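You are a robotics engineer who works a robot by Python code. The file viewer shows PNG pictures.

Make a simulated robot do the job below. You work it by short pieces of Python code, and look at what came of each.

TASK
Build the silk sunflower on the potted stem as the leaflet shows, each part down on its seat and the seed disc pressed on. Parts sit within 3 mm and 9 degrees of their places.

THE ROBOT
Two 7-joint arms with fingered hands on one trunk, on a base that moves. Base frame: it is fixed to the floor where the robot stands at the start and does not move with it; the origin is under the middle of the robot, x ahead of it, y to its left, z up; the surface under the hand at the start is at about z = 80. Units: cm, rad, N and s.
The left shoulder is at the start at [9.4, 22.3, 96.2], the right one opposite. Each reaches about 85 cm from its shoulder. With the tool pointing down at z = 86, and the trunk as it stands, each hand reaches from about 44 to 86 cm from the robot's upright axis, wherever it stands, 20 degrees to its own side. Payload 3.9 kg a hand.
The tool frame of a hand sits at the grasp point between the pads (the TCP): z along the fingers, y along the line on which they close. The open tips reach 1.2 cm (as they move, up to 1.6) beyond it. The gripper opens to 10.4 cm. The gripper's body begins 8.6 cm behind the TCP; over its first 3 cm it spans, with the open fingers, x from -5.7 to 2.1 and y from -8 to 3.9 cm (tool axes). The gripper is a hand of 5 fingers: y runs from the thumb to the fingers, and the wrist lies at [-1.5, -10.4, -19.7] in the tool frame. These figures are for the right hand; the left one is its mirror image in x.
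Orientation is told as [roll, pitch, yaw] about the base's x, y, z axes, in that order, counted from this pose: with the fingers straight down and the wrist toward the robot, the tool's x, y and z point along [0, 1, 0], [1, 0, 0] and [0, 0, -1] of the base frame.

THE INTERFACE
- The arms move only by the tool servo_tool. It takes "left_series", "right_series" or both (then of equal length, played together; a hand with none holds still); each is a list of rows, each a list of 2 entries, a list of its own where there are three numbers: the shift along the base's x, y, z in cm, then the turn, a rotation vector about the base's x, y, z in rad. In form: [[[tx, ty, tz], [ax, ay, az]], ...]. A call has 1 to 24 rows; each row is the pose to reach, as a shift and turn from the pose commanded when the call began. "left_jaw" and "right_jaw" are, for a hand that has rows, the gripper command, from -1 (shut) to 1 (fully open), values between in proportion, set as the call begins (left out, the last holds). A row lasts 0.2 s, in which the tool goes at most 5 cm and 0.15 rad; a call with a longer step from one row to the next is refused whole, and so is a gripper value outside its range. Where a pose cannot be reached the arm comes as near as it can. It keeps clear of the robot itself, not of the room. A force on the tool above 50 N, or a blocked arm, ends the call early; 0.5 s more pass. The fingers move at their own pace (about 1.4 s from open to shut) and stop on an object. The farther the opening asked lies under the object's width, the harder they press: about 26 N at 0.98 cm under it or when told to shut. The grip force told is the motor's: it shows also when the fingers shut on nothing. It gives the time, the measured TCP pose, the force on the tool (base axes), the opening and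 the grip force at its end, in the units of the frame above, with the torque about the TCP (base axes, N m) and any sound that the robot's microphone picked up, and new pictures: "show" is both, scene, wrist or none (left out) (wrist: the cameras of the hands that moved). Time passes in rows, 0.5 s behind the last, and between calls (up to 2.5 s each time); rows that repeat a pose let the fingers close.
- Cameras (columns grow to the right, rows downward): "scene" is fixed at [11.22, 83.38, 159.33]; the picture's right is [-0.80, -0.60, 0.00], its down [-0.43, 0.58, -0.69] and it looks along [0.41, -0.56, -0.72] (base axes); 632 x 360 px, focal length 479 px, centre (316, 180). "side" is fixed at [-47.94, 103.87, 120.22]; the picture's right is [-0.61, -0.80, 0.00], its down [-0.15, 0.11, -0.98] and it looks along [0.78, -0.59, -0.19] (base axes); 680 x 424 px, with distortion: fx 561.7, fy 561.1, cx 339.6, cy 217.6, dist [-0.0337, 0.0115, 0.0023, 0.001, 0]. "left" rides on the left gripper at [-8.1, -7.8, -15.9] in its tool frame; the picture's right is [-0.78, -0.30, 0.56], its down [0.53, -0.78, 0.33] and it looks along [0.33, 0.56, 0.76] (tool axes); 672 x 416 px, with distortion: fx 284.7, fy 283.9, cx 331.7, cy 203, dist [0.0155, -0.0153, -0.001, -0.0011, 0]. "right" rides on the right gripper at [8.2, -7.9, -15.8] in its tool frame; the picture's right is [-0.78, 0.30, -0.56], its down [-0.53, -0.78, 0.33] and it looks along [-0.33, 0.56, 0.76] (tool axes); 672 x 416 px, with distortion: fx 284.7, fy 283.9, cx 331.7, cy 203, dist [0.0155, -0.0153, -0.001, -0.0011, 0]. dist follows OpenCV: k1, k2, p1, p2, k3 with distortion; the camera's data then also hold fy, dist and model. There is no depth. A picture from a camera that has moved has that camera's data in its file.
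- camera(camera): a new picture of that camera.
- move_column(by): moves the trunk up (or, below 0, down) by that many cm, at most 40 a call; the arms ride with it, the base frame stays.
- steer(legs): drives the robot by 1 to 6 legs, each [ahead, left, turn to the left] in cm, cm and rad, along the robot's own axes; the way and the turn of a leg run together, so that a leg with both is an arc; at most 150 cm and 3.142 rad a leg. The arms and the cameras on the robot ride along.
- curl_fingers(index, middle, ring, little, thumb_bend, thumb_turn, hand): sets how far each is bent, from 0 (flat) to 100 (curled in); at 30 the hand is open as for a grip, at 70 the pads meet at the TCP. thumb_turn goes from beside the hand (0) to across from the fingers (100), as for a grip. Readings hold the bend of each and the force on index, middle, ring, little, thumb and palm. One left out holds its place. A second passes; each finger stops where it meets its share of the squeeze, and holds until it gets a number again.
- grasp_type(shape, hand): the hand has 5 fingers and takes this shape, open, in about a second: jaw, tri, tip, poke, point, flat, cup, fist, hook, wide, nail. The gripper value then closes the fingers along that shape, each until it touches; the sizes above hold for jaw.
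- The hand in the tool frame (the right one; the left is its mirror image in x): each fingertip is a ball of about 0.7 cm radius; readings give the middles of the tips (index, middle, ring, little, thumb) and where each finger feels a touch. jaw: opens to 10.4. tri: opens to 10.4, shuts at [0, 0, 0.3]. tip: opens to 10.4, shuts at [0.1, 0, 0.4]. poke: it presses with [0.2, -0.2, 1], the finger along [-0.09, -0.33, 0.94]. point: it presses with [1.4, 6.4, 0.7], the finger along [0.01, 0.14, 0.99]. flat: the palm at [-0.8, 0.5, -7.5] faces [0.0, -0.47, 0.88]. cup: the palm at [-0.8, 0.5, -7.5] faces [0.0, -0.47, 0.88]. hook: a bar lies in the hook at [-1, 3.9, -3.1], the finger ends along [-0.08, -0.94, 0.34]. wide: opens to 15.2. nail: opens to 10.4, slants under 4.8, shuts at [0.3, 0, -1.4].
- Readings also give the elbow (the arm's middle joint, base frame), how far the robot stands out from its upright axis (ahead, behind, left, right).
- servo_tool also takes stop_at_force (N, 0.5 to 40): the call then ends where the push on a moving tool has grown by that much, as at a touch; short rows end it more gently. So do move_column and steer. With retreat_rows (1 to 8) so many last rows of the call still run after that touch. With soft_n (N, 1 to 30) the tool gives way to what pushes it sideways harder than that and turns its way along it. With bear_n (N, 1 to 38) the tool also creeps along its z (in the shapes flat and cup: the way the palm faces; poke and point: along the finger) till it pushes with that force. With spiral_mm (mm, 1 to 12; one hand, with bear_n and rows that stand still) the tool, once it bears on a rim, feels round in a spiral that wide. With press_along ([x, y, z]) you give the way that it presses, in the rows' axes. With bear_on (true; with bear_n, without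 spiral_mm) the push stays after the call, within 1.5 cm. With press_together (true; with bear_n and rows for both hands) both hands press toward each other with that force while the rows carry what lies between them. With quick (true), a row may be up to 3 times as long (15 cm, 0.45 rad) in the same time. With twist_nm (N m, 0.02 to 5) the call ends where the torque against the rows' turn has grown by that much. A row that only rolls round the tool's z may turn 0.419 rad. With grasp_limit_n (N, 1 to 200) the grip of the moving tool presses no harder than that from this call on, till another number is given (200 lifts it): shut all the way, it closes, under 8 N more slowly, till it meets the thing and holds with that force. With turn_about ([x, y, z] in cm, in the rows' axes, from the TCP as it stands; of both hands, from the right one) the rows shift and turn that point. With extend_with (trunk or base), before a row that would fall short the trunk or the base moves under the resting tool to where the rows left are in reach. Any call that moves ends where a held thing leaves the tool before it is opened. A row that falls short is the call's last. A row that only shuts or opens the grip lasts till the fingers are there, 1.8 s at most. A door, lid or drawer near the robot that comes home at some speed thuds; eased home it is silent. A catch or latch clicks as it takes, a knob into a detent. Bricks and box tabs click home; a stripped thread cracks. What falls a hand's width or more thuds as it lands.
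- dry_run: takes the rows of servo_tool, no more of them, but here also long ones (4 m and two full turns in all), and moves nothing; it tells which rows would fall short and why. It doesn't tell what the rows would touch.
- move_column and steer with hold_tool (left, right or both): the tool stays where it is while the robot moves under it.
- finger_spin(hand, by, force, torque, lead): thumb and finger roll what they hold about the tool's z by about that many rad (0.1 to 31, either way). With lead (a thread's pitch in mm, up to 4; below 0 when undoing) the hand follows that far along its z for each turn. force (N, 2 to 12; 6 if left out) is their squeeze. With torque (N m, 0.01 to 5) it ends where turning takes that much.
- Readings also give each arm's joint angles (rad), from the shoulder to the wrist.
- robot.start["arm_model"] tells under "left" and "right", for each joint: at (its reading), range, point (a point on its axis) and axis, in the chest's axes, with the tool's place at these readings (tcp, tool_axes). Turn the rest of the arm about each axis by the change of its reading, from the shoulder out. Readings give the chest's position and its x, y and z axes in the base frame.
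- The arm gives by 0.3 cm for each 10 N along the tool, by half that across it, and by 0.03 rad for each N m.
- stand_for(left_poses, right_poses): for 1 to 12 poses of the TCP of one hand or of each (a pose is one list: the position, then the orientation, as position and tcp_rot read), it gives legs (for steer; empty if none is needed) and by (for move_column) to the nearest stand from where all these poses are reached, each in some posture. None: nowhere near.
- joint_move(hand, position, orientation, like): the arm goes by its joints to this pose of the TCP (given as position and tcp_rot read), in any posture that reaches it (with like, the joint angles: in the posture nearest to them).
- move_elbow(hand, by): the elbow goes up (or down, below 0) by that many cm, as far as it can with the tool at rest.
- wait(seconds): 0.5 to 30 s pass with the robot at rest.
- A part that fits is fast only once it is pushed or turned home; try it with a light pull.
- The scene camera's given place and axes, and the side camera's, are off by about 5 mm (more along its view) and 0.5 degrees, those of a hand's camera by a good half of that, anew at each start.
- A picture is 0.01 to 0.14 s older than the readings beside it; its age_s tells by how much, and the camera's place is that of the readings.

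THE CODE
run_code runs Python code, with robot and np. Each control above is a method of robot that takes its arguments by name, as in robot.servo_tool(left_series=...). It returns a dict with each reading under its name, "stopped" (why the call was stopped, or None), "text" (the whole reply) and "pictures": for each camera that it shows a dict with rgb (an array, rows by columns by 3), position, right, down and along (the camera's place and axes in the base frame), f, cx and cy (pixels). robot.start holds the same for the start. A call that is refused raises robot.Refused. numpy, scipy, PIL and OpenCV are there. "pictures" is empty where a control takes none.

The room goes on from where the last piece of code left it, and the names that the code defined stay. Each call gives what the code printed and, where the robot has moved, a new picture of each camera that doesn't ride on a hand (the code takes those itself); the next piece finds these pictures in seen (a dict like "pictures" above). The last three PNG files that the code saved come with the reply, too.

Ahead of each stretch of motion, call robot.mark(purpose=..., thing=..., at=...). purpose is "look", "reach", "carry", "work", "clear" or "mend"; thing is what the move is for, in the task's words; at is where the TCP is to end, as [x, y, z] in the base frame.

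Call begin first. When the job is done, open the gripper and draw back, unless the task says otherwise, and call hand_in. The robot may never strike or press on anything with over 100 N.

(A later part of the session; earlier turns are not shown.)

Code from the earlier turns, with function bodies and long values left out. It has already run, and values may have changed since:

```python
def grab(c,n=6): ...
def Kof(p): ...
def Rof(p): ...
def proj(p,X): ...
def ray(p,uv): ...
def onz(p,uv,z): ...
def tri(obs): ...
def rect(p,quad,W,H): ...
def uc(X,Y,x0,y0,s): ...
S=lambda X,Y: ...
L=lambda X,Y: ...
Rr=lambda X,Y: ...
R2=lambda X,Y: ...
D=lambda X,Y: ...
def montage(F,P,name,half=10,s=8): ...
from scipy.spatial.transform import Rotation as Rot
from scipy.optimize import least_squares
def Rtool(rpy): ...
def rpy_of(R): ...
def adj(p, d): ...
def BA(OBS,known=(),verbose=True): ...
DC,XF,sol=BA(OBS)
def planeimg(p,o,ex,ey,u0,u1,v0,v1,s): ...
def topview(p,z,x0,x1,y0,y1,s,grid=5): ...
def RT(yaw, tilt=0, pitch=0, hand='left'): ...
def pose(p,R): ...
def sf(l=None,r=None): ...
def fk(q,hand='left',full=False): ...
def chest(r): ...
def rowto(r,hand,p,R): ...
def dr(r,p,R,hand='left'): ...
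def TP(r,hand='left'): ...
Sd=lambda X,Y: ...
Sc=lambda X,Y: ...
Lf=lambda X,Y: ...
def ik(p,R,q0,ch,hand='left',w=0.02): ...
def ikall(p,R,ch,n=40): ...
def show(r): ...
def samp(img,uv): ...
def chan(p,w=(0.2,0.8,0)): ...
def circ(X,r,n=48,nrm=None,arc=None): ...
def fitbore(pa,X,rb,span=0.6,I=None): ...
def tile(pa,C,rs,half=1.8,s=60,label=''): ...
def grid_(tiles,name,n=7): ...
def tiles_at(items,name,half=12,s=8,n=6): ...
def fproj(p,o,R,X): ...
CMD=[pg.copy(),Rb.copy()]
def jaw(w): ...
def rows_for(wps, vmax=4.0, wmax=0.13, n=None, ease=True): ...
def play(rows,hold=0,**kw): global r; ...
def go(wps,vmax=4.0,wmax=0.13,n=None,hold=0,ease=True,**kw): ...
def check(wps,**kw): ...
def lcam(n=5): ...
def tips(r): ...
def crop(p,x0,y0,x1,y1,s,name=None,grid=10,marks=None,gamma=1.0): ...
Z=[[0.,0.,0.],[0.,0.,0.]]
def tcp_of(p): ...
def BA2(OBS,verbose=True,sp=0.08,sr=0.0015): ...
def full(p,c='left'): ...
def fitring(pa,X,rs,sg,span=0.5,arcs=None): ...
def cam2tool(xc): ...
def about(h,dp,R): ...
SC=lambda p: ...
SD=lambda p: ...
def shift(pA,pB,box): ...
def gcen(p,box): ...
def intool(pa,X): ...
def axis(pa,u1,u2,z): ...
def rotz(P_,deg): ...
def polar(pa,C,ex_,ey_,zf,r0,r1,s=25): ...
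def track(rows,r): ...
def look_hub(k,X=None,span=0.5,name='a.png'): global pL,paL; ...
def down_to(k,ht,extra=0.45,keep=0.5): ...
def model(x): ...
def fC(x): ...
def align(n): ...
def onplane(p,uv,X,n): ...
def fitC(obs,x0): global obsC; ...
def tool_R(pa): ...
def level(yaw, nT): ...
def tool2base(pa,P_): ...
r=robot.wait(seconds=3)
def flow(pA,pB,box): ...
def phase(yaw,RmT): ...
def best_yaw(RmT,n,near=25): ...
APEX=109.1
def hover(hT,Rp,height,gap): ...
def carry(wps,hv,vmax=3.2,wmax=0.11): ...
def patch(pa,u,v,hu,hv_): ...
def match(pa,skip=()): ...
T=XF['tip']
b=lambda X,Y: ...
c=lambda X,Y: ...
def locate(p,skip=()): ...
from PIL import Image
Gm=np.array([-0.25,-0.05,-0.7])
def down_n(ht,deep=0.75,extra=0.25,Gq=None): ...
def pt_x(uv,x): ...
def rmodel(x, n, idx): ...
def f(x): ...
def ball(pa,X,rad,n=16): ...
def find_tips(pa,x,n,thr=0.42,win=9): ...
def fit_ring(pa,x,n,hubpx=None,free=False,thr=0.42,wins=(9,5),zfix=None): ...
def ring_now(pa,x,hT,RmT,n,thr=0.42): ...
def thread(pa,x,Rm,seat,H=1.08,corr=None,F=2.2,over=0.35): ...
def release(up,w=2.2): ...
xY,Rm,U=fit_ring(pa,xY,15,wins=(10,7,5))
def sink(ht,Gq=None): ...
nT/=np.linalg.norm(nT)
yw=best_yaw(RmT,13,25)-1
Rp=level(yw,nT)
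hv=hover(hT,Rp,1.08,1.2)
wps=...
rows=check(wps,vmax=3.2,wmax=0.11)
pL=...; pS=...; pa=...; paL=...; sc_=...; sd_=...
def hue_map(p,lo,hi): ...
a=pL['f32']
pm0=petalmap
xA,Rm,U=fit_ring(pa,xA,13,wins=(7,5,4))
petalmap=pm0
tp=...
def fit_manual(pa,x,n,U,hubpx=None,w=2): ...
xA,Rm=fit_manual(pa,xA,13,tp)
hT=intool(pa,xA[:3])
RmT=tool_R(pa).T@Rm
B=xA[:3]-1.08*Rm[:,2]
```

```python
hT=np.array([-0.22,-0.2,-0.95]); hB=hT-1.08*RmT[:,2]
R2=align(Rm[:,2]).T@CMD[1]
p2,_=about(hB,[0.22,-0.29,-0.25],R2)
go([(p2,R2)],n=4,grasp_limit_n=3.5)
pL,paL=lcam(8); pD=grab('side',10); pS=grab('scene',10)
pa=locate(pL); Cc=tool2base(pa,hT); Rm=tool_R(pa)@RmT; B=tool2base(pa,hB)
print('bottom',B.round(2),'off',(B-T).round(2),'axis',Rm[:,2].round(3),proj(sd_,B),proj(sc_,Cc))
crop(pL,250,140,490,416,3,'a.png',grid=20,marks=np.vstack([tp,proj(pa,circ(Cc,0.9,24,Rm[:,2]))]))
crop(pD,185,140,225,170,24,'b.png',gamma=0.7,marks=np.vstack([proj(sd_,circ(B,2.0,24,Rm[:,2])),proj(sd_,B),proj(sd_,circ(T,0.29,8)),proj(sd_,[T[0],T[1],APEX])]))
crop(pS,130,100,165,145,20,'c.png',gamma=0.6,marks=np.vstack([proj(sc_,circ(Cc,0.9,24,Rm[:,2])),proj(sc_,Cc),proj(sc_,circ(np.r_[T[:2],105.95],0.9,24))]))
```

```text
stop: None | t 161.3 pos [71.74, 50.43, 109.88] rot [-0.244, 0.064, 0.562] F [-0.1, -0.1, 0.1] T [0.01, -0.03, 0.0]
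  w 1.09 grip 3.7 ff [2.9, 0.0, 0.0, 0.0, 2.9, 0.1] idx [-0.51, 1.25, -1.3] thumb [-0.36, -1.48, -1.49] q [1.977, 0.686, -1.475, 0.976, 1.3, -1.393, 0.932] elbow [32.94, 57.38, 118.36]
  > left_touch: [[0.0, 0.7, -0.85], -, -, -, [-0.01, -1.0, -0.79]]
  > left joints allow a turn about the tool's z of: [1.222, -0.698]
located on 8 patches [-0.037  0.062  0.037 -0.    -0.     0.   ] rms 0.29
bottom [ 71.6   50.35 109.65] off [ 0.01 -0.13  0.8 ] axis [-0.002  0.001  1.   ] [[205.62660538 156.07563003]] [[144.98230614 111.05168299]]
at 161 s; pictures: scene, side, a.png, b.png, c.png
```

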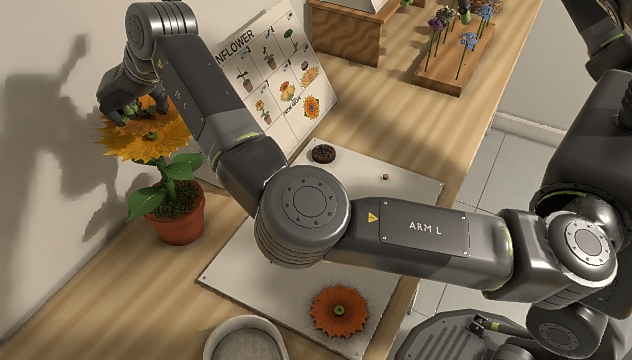

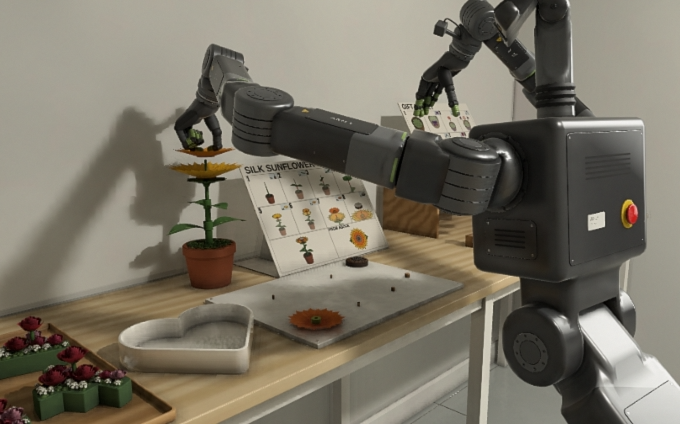

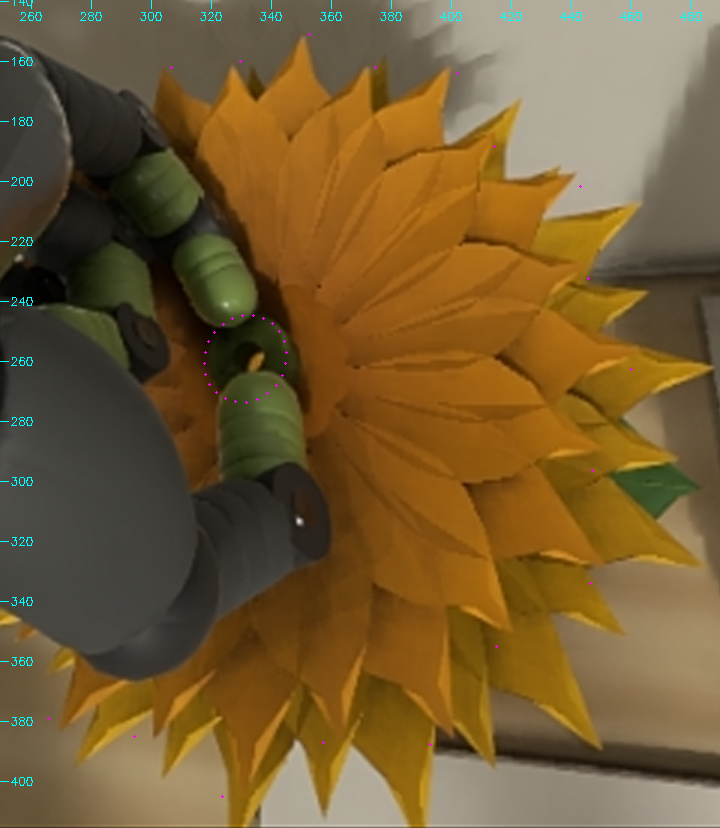

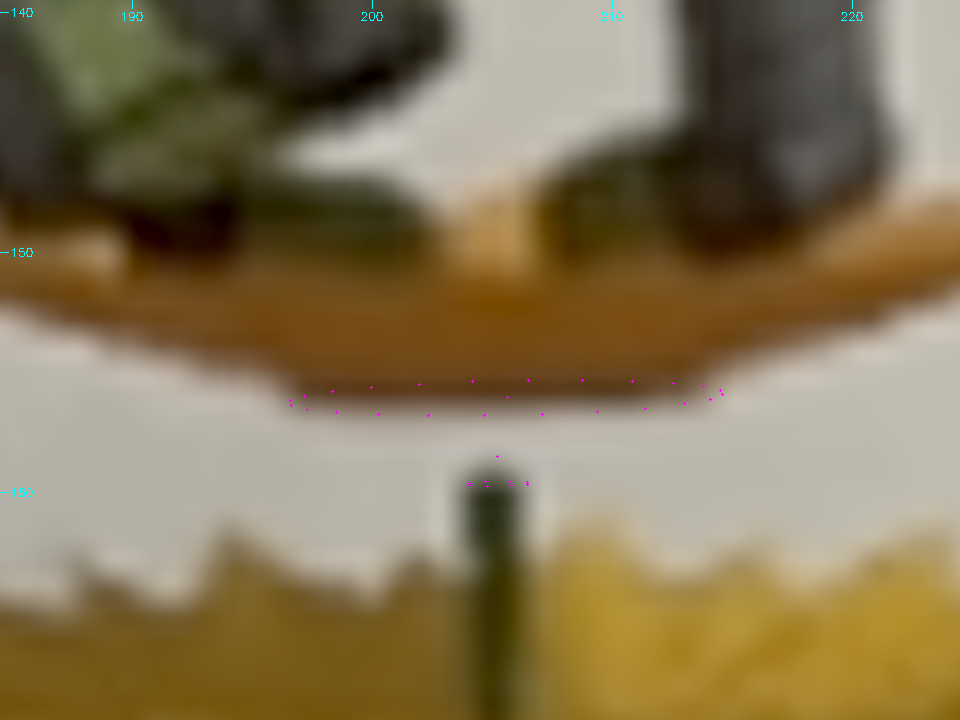

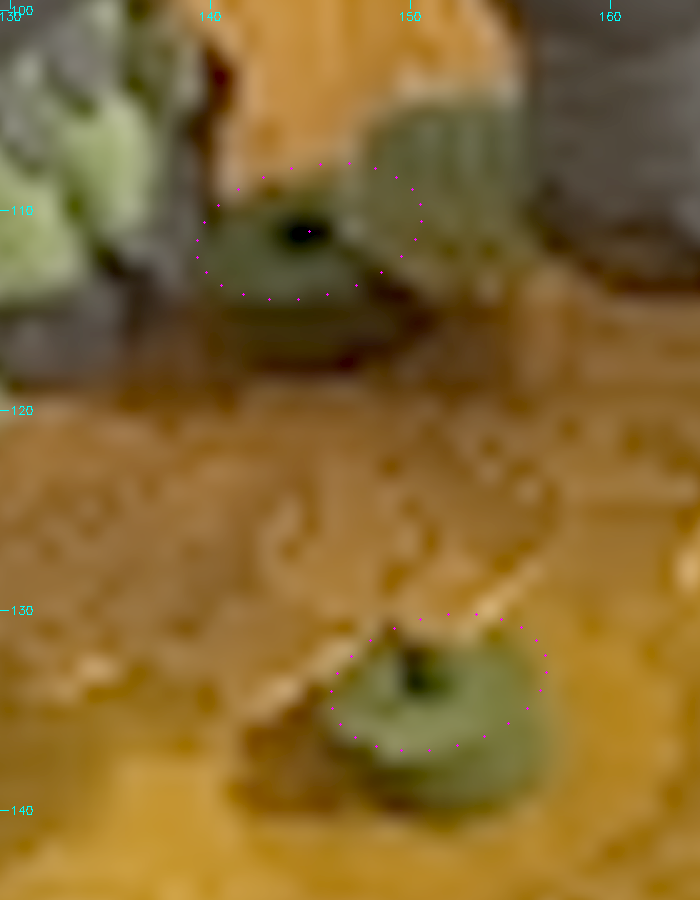

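```python
xA[:3]=Cc; xA[3:6]=Rot.from_matrix(Rm).as_rotvec()
thread(pa,xA,Rm,105.93,corr=[0,0.08,0])
pL,paL=lcam(8); pD=grab('side',10)
Image.fromarray(pL['rgb']).resize((1344,832),Image.LANCZOS).save('a.png')
crop(pD,160,130,250,210,10,'b.png',gamma=0.7)
```

```text
gap 0.55 total 3.72 12 rows
stop: stopped in row 12 (left hand): the force on the tool changed by as much as was asked; the commanded pose now lies on the row's line, as far along as the tool got | t 164.3 pos [71.74, 50.58, 106.16] rot [-0.244, 0.064, 0.562] F [-1.3, 0.3, 1.2] T [0.02, 0.01, -0.01]
  w 1.1 grip 3.1 ff [3.5, 0.1, 0.1, 0.1, 4.7, 0.0] idx [-0.4, 1.17, -1.36] thumb [-0.36, -1.48, -1.49] q [1.908, 0.73, -1.471, 1.052, 1.272, -1.344, 0.977] elbow [32.58, 58.5, 116.42]
  > left_touch: [[-0.02, 0.71, -0.73], -, -, -, [-0.02, -0.98, -0.72]]
  > left joints allow a turn about the tool's z of: [1.222, -0.873]
  > stopped in row 12 (left hand): the force on the tool changed by as much as was asked; the commanded pose now lies on the row's line, as far along as the tool got
at 164 s; pictures: scene, side, a.png, b.png
```

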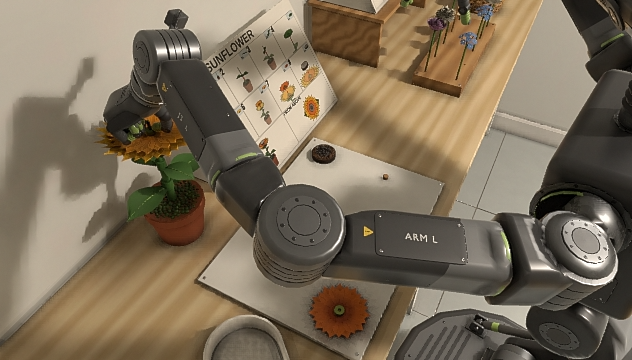

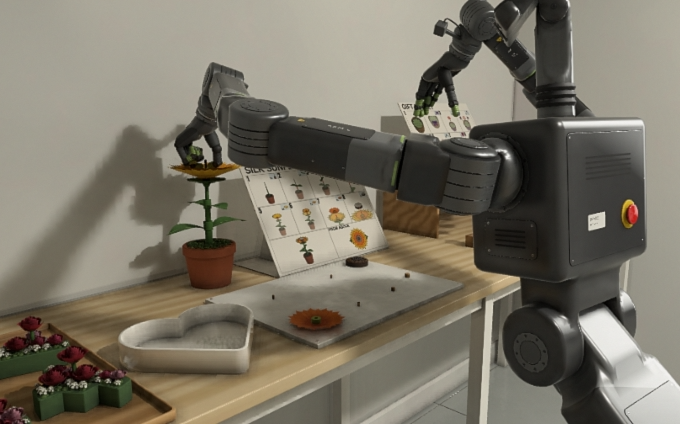

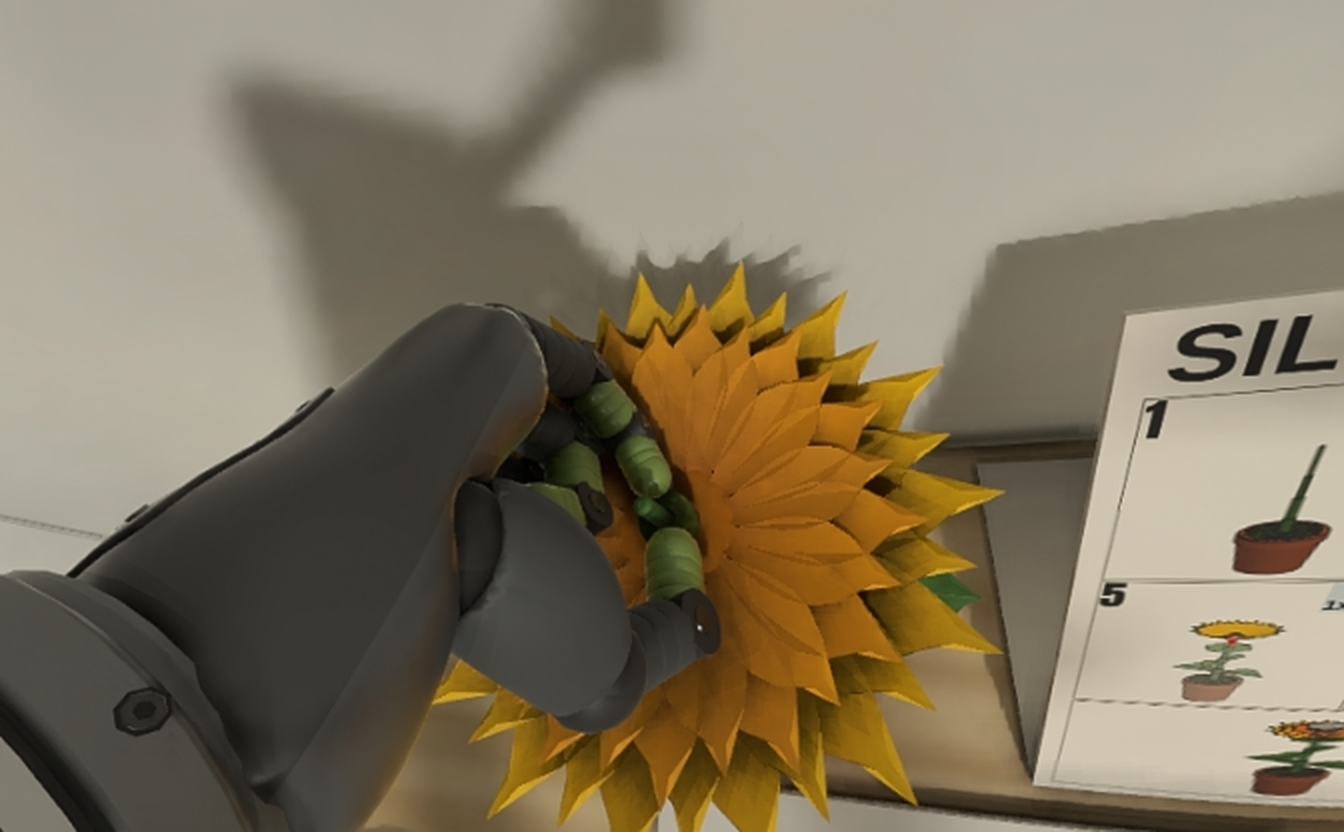

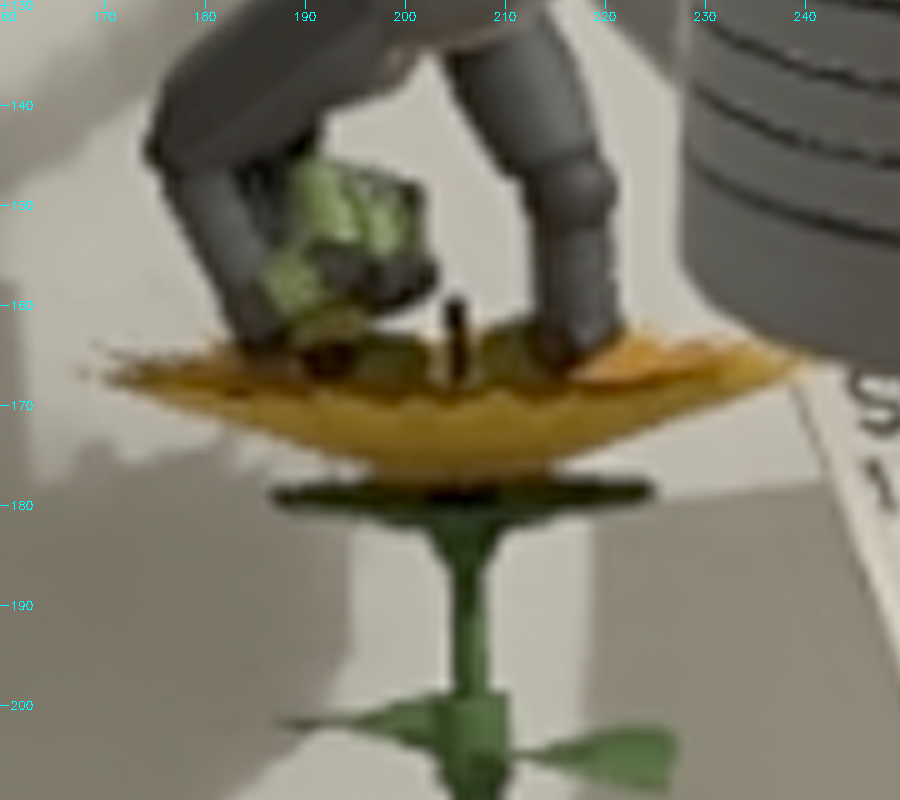

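```python
robot.mark(purpose='clear',thing='amber petal ring',at=[71.7,50.6,111.2])
release(5.0)
pL,paL=lcam(8); pD=grab('side',10)
pa=locate(pL); xY,Rm,U=fit_ring(pa,xY,15,wins=(10,7,5))
xA[:3]=[71.6,50.48,107.03]; xA[3:6]=[0,0,np.radians(54)]
crop(pL,270,170,490,416,4,'a.png',grid=20,marks=np.vstack([proj(pa,rmodel(xA,13,np.arange(26))[0]),proj(pa,circ(xA[:3],0.9,16))]))
crop(pD,160,130,250,210,10,'b.png',gamma=0.7)
Rr=RT(-48,8,1.5); hr=XF['red']+[0,0,1.2]-Rr@Gm
for yw_ in (-48,-15,18):
    print(yw_,dr(r,hr-[0,0,1.7],RT(yw_,8,1.5)))
```

```text
stop: None | t 165.2 pos [71.75, 50.57, 106.17] rot [-0.244, 0.064, 0.562] F [-1.2, -0.3, 1.4] T [0.04, -0.01, 0.05]
  w 1.1 grip 1.1 ff [2.4, 0.0, 0.1, 0.0, 3.2, 0.0] idx [-0.36, 1.31, -1.28] thumb [-0.36, -1.48, -1.49] q [1.908, 0.73, -1.471, 1.052, 1.271, -1.344, 0.977] elbow [32.58, 58.5, 116.42]
  > left_touch: [[-0.07, 0.69, -0.81], -, -, -, [0.07, -0.96, -0.88]]
  > left joints allow a turn about the tool's z of: [1.222, -0.873]
stop: None | t 168.2 pos [71.8, 50.44, 111.18] rot [-0.244, 0.064, 0.562] F [-0.9, -0.6, 0.0] T [-0.01, 0.01, 0.0]
  w 2.18 grip 0.1 ff [0.0, 0.1, 0.0, 0.0, 0.1, 0.0] idx [-0.28, 1.87, -1.36] thumb [-0.21, -1.82, -1.52] q [1.981, 0.665, -1.436, 0.941, 1.281, -1.422, 0.909] elbow [33.25, 56.87, 118.81]
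  > left joints allow a turn about the tool's z of: [1.222, -0.698]
located on 10 patches [-0.047  0.076 -0.011  0.    -0.     0.001] rms 0.26
19 tips, median err 0.4 centre [ 71.6   50.46 105.9 ] axis [0.003 0.002 1.   ] phase 40.8 shape [9.06 1.69 8.33 1.46]
-48 OK
-15 OK
18 short 6.3/0.035 -> with the trunk moved by 5.0 cm [joint 4 at its end ]
at 168 s; pictures: scene, side, a.png, b.png
```

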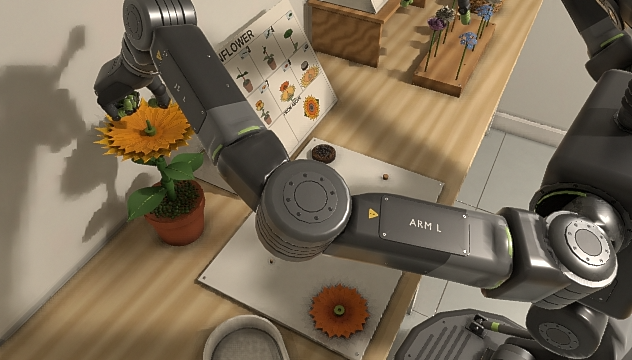

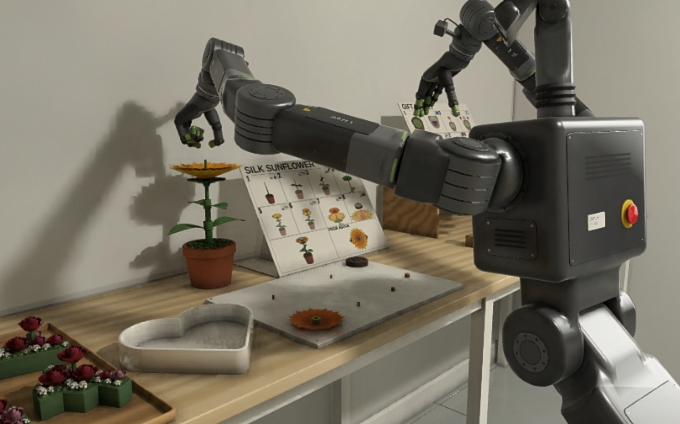

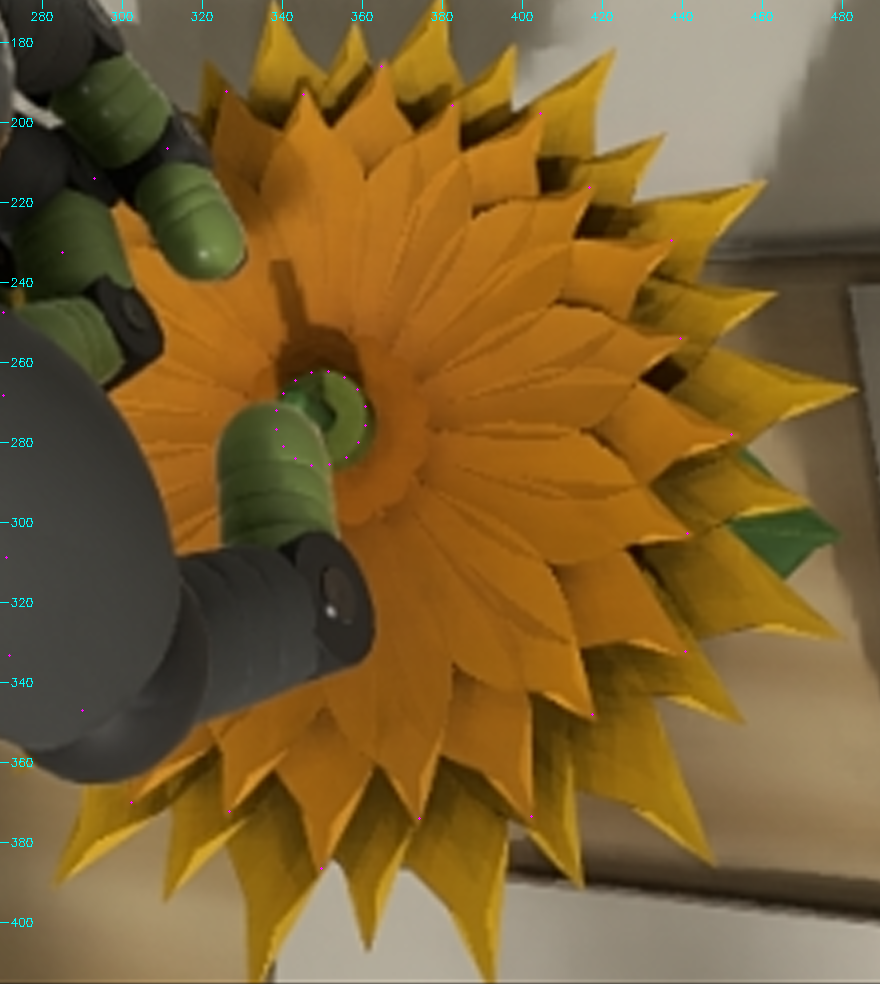

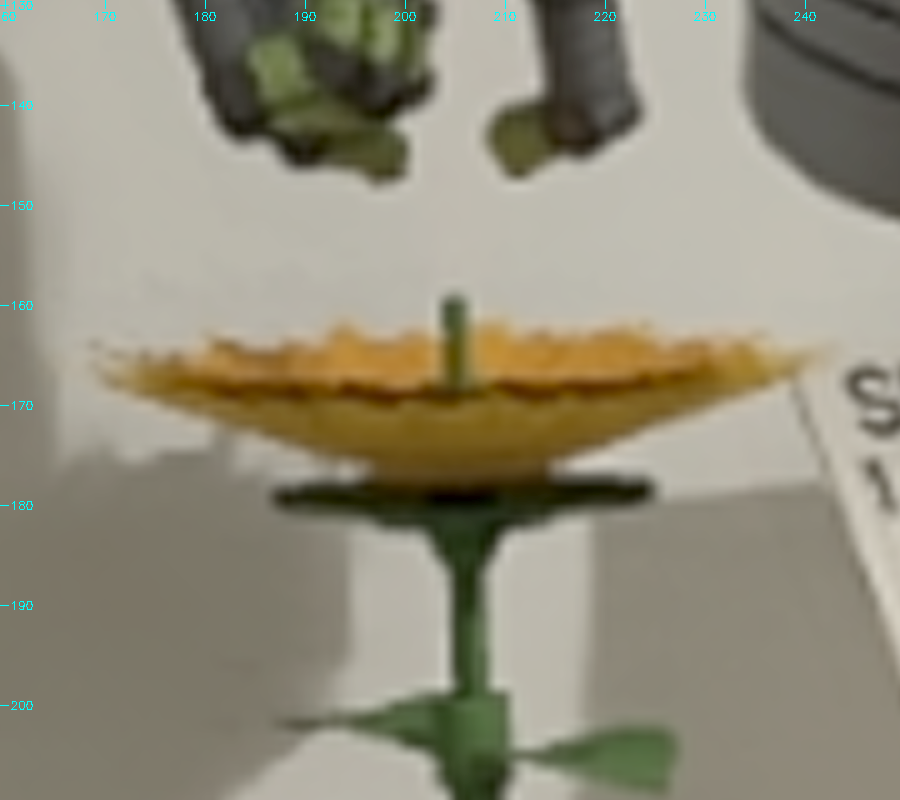

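```python
print([ (j['range']) for j in robot.start['arm_model']['left']['joints']] if 'joints' in robot.start['arm_model']['left'] else robot.start['arm_model']['left'].keys())
for yw_ in (-48,-30,-15,-8,0):
    print(yw_,dr(r,hr-[0,0,1.7],RT(yw_,8,1.5)),'|',dr(r,hr+[0,0,8],RT(yw_,8,1.5)))
```

```text
dict_keys(['at', 'range', 'point', 'axis', 'slides', 'tcp', 'tool_axes'])
-48 OK | OK
-30 OK | OK
-15 OK | OK
-8 OK | short 2.4/0.035 -> with the trunk moved by 5.0 cm [joint 4 at its end ]
0 short 1.1/0.017 -> with the trunk moved by 5.0 cm [joint 4 at its end ] | short 4.1/0.052 -> with the trunk moved by 10.0 cm [joint 4 at its end ]
at 168 s; pictures: scene, side
```

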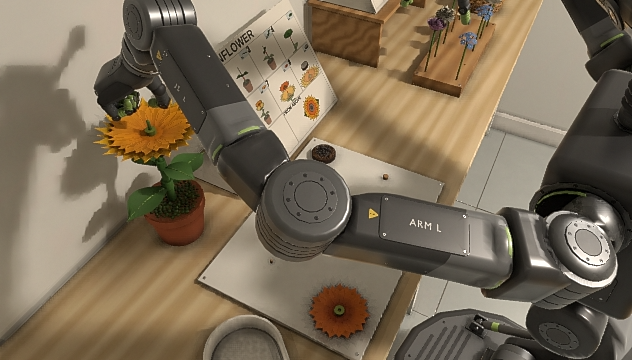

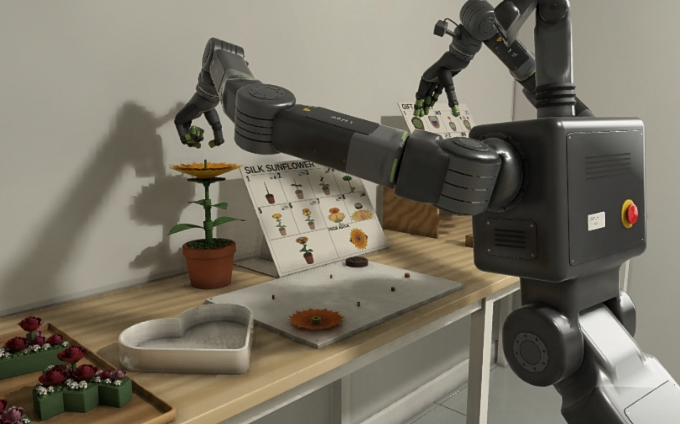

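```python
Rr=RT(-47,9,1.5); hr=XF['red']+[0,0,1.2]-Rr@Gm
wps=[(np.array([61,49.6,111.4]),RT(13,12,3)),(np.array([47,48,103]),RT(-17,10,2)),(hr+[2,0.2,8],RT(-42,9,1.5)),(hr+[0,0,2.6],Rr)]
rows=check(wps,vmax=3.8,wmax=0.11)
for t in track(rows,r)[::3]: print(t)
robot.mark(purpose='reach',thing='red-orange petal ring',at=[float(round(v,1)) for v in hr-[0,0,1.7]])
carry(wps,hr,vmax=3.8)
C,ht=look_hub('red')
xR=np.r_[C,0,0,np.radians(9.2),5.6,0.0,5.2,-0.05,0]
xR,Rm,U=fit_ring(paL,xR,11,proj(paL,C)[0],free=True,zfix=C[2],wins=(9,7,5))
crop(pL,250,150,470,400,4,'b.png',grid=20,marks=U)
print(r['left_fingertips'])
```

```text
16 rows: every row is in reach
(array([ 70.,  50., 111.]), array([ 1.98,  0.73, -1.43,  1.04,  1.3 , -1.43,  0.89]), np.float64(0.0), array([ 32.,  58., 118.]))
(array([ 60.,  50., 111.]), array([ 1.98,  1.01, -1.36,  1.48,  1.45, -1.48,  0.75]), np.float64(0.0), array([ 26.,  65., 117.]))
(array([ 52.,  49., 107.]), array([ 1.91,  1.26, -1.33,  1.81,  1.62, -1.38,  0.54]), np.float64(0.0), array([ 19.,  69., 114.]))
(array([ 44.,  48., 100.]), array([ 1.8 ,  1.51, -1.38,  2.08,  1.77, -1.21,  0.23]), np.float64(0.0), array([ 11.,  71., 111.]))
(array([37., 47., 92.]), array([ 1.68,  1.71, -1.54,  2.25,  1.85, -1.01, -0.17]), np.float64(0.0), array([  5.,  71., 111.]))
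(array([34., 47., 85.]), array([ 1.57,  1.75, -1.71,  2.27,  1.82, -0.84, -0.41]), np.float64(0.0), array([  4.,  71., 111.]))
20 rows
stop: None | t 173.1 pos [33.76, 46.87, 82.35] rot [-0.155, 0.025, -0.82] F [-0.2, 0.1, 0.5] T [-0.04, -0.02, -0.01]
  w 2.18 grip 0.0 ff [0.0, 0.0, 0.0, 0.2, 0.0, 0.0] idx [-0.28, 1.87, -1.36] thumb [-0.21, -1.82, -1.52] q [1.461, 1.723, -1.684, 2.26, 1.778, -0.757, -0.415] elbow [4.76, 70.88, 110.55]
  > left joints allow a turn about the tool's z of: [3.142, -0.698]
hub [33.63 46.94 81.92] score 0.86 px [340.7 263.8] tool [-0.08 -0.22  0.37] | cam tcp [33.89 46.86 82.27] cmd [33.76 46.97 82.39]
12 tips, median err 0.13 centre [33.64 46.95 81.92] axis [0.023 0.006 1.   ] phase 9.1 shape [ 5.51 -0.1   5.14 -0.13]
[[-0.28, 1.87, -1.36], [0.98, -0.38, -4.78], [2.48, -0.72, -5.62], [3.59, -0.84, -6.29], [-0.21, -1.82, -1.52]]
at 173 s; pictures: scene, side, a.png, b.png
```

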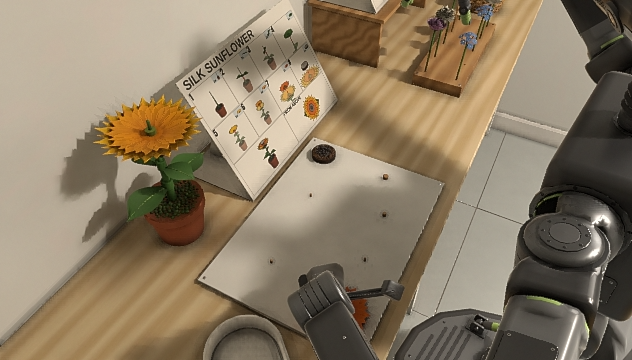

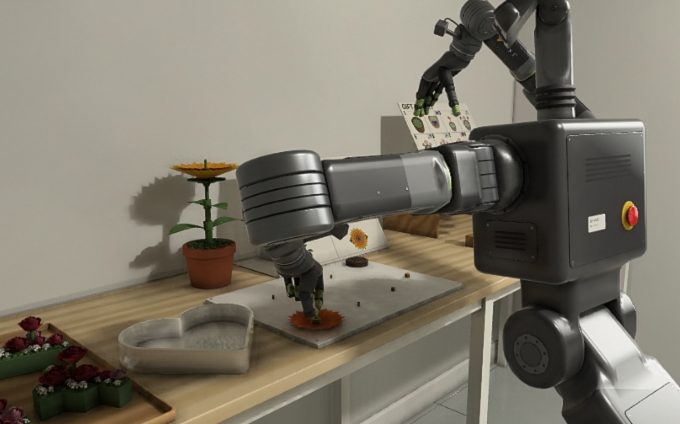

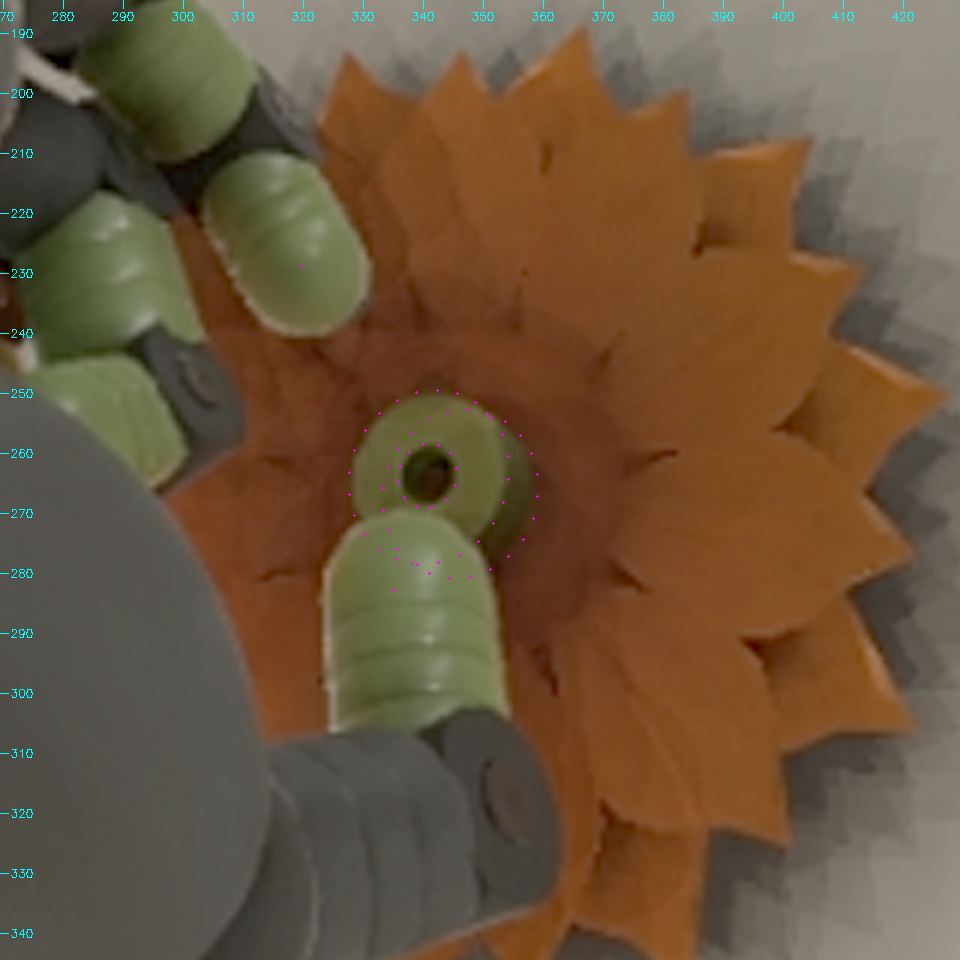

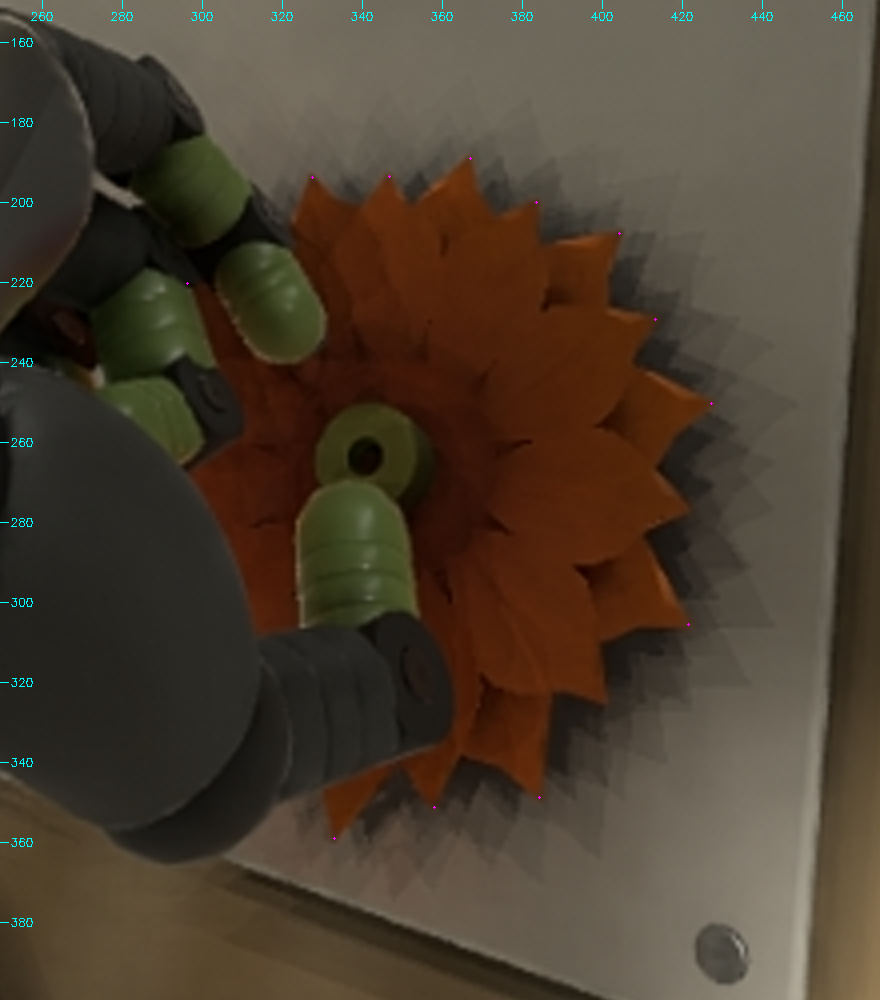

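```python
ob=find_tips(paL,xR,11,0.42,5); ii=[i for i in ob if ob[i][0]>310]; U=np.array([ob[i] for i in ii])
def f(y):
    xx=np.r_[C,0,0,y[0],y[1:5],0]; return (proj(paL,rmodel(xx,11,ii)[0])-U).ravel()
s=least_squares(f,np.r_[xR[5],xR[6:10]],loss='soft_l1'); xR=np.r_[C,0,0,s.x,0]; print(xR.round(2),np.abs(s.fun).mean().round(2))
Gm=np.array([-0.22,0.0,-0.7])
e=CMD[1]@(ht-Gm); d=e*[1,1,0]; Rk=CMD[1].copy(); print(e.round(2))
rows=[[list(map(float,d*u+[0,0,z])),[0,0,0]] for u,z in ((0.7,-0.2),(1,-0.5),(1,-0.8),(1,-1.0))]
play(rows,hold=3,bear_n=3,press_along=[0,0,-1]); CMD[1]=Rk
C,ht=look_hub('red',name='b.png')
if ht[2]<-1.0 and abs(ht[0]+0.27)<0.15 and abs(ht[1])<0.25:
    play([Z]*5,left_jaw=-1,grasp_limit_n=4,bear_n=3,press_along=[0,0,-1]); CMD[1]=Rk
    C,ht=look_hub('red'); print(r['left_fingertips'])
```

```text
[33.63 46.94 81.92  0.    0.    0.16  5.5  -0.05  5.13 -0.08  0.  ] 0.19
[-0.19  0.16 -1.07]
stop: None | t 175.1 pos [33.77, 46.94, 80.89] rot [-0.154, 0.022, -0.819] F [0.0, -0.7, 3.9] T [-0.04, -0.08, -0.02]
  w 2.18 grip 0.0 ff [3.2, 0.0, 0.0, 0.1, 0.9, 0.1] idx [-0.25, 1.78, -1.38] thumb [-0.21, -1.82, -1.52] q [1.431, 1.714, -1.716, 2.243, 1.77, -0.707, -0.447] elbow [5.04, 70.8, 110.5]
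  > left_touch: [[0.09, 3.66, -1.18], -, -, -, [0.21, -4.17, -1.07]]
  > left joints allow a turn about the tool's z of: [3.142, -0.698]
hub [33.5  46.94 81.92] score 0.75 px [330.1 254.7] tool [-0.41 -0.07 -1.24] | cam tcp [33.68 47.05 80.63] cmd [33.77 46.94 80.89]
stop: None | t 176.7 pos [33.68, 47.04, 80.77] rot [-0.154, 0.025, -0.82] F [0.1, 0.5, 4.1] T [-0.05, -0.02, -0.04]
  w 1.34 grip 4.2 ff [6.5, 0.0, 0.0, 0.0, 4.7, 0.0] idx [-0.29, 1.27, -1.38] thumb [-0.38, -1.45, -1.63] q [1.429, 1.712, -1.714, 2.244, 1.766, -0.707, -0.443] elbow [5.19, 70.92, 110.51]
  > left_touch: [[-0.19, 0.83, -0.97], -, -, -, [-0.31, -0.9, -1.24]]
  > left joints allow a turn about the tool's z of: [3.142, -0.698]
hub [33.58 46.86 81.92] score 0.73 px [330.1 256.2] tool [-0.3  -0.09 -1.11] | cam tcp [33.71 46.9  80.78] cmd [33.68 47.04 80.77]
[[-0.29, 1.27, -1.38], [0.89, -0.3, -5.38], [2.48, -0.6, -6.15], [3.74, -0.73, -6.68], [-0.38, -1.45, -1.63]]
at 177 s; pictures: scene, side, b.png, a.png
```

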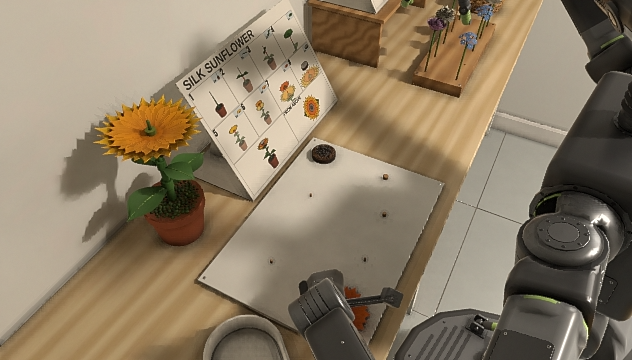

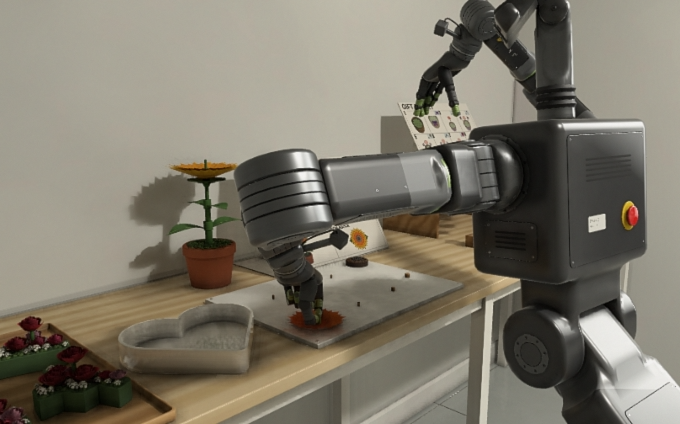

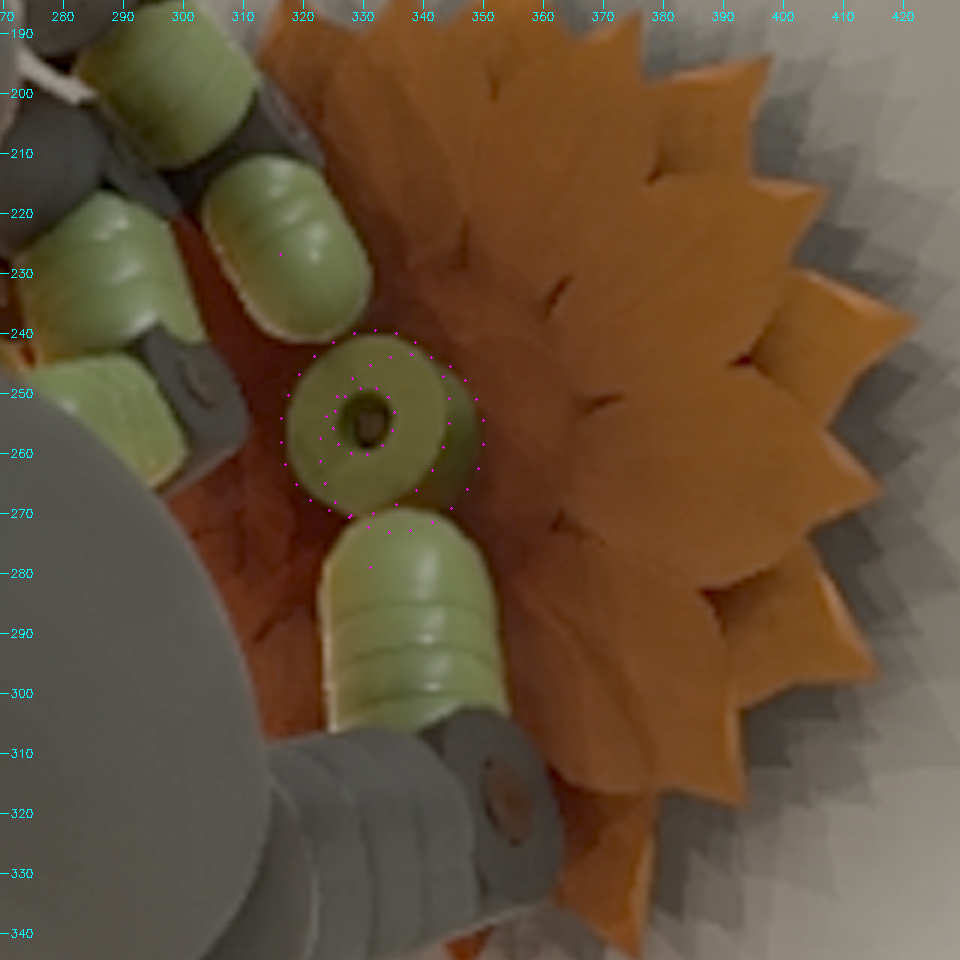

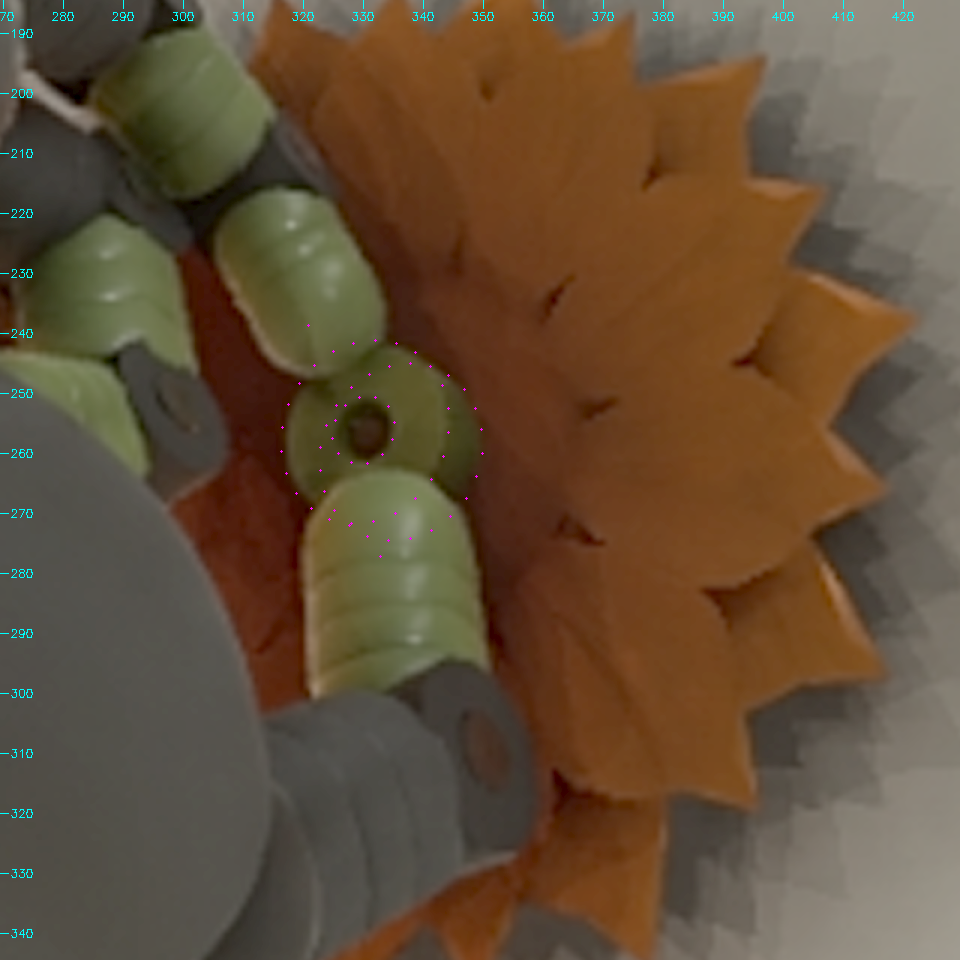

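```python
xR[:3]=C; xR,Rm,U=fit_ring(paL,xR,11,proj(paL,C)[0],wins=(8,6,5))
hT=intool(paL,xR[:3]); RmT=tool_R(paL).T@Rm; print(hT.round(2),RmT[:,2].round(3))
robot.mark(purpose='carry',thing='red-orange petal ring',at=[71.6,50.6,107.1])
play([[[0,0,z],[0,0,0]] for z in (0.15,0.4,0.8,1.3,1.9,2.5)],grasp_limit_n=3.5)
pL,paL=lcam(8); xR,Rm,U=ring_now(paL,xR,hT,RmT,11)
hT=intool(paL,xR[:3]); RmT=tool_R(paL).T@Rm; print(hT.round(2),RmT[:,2].round(3))
crop(pL,250,150,470,400,4,'a.png',grid=20,marks=U,gamma=0.7)
crop(paL,300,215,370,305,10,'b.png',gamma=0.5,marks=np.vstack([proj(paL,circ(xR[:3],0.9,36,Rm[:,2])),proj(paL,circ(xR[:3],0.35,18,Rm[:,2]))]))
```

```text
12 tips, median err 0.11 centre [33.49 46.88 82.09] axis [ 0.008 -0.008  1.   ] phase 10.8 shape [ 5.5  -0.05  5.13 -0.08]
[-0.38 -0.17 -1.27] [-0.154 -0.012 -0.988]
stop: None | t 178.3 pos [33.62, 46.99, 83.2] rot [-0.153, 0.028, -0.819] F [0.0, 0.4, -0.2] T [0.02, -0.01, 0.02]
  w 1.24 grip 3.2 ff [2.2, 0.1, 0.0, 0.0, 2.3, 0.0] idx [-0.29, 1.27, -1.38] thumb [-0.27, -1.47, -1.55] q [1.457, 1.737, -1.653, 2.269, 1.796, -0.78, -0.417] elbow [4.14, 71.01, 110.63]
  > left_touch: [[-0.1, 0.64, -0.92], -, -, -, [-0.26, -0.94, -0.78]]
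  > left joints allow a turn about the tool's z of: [3.142, -0.698]
12 tips, median err 0.08 centre [33.44 46.83 84.13] axis [-0.106 -0.049  0.993] phase 15.9 shape [ 5.5  -0.05  5.13 -0.08]
[-0.39 -0.21 -1.03] [-0.262 -0.064 -0.963]
at 178 s; pictures: scene, side, a.png, b.png
```

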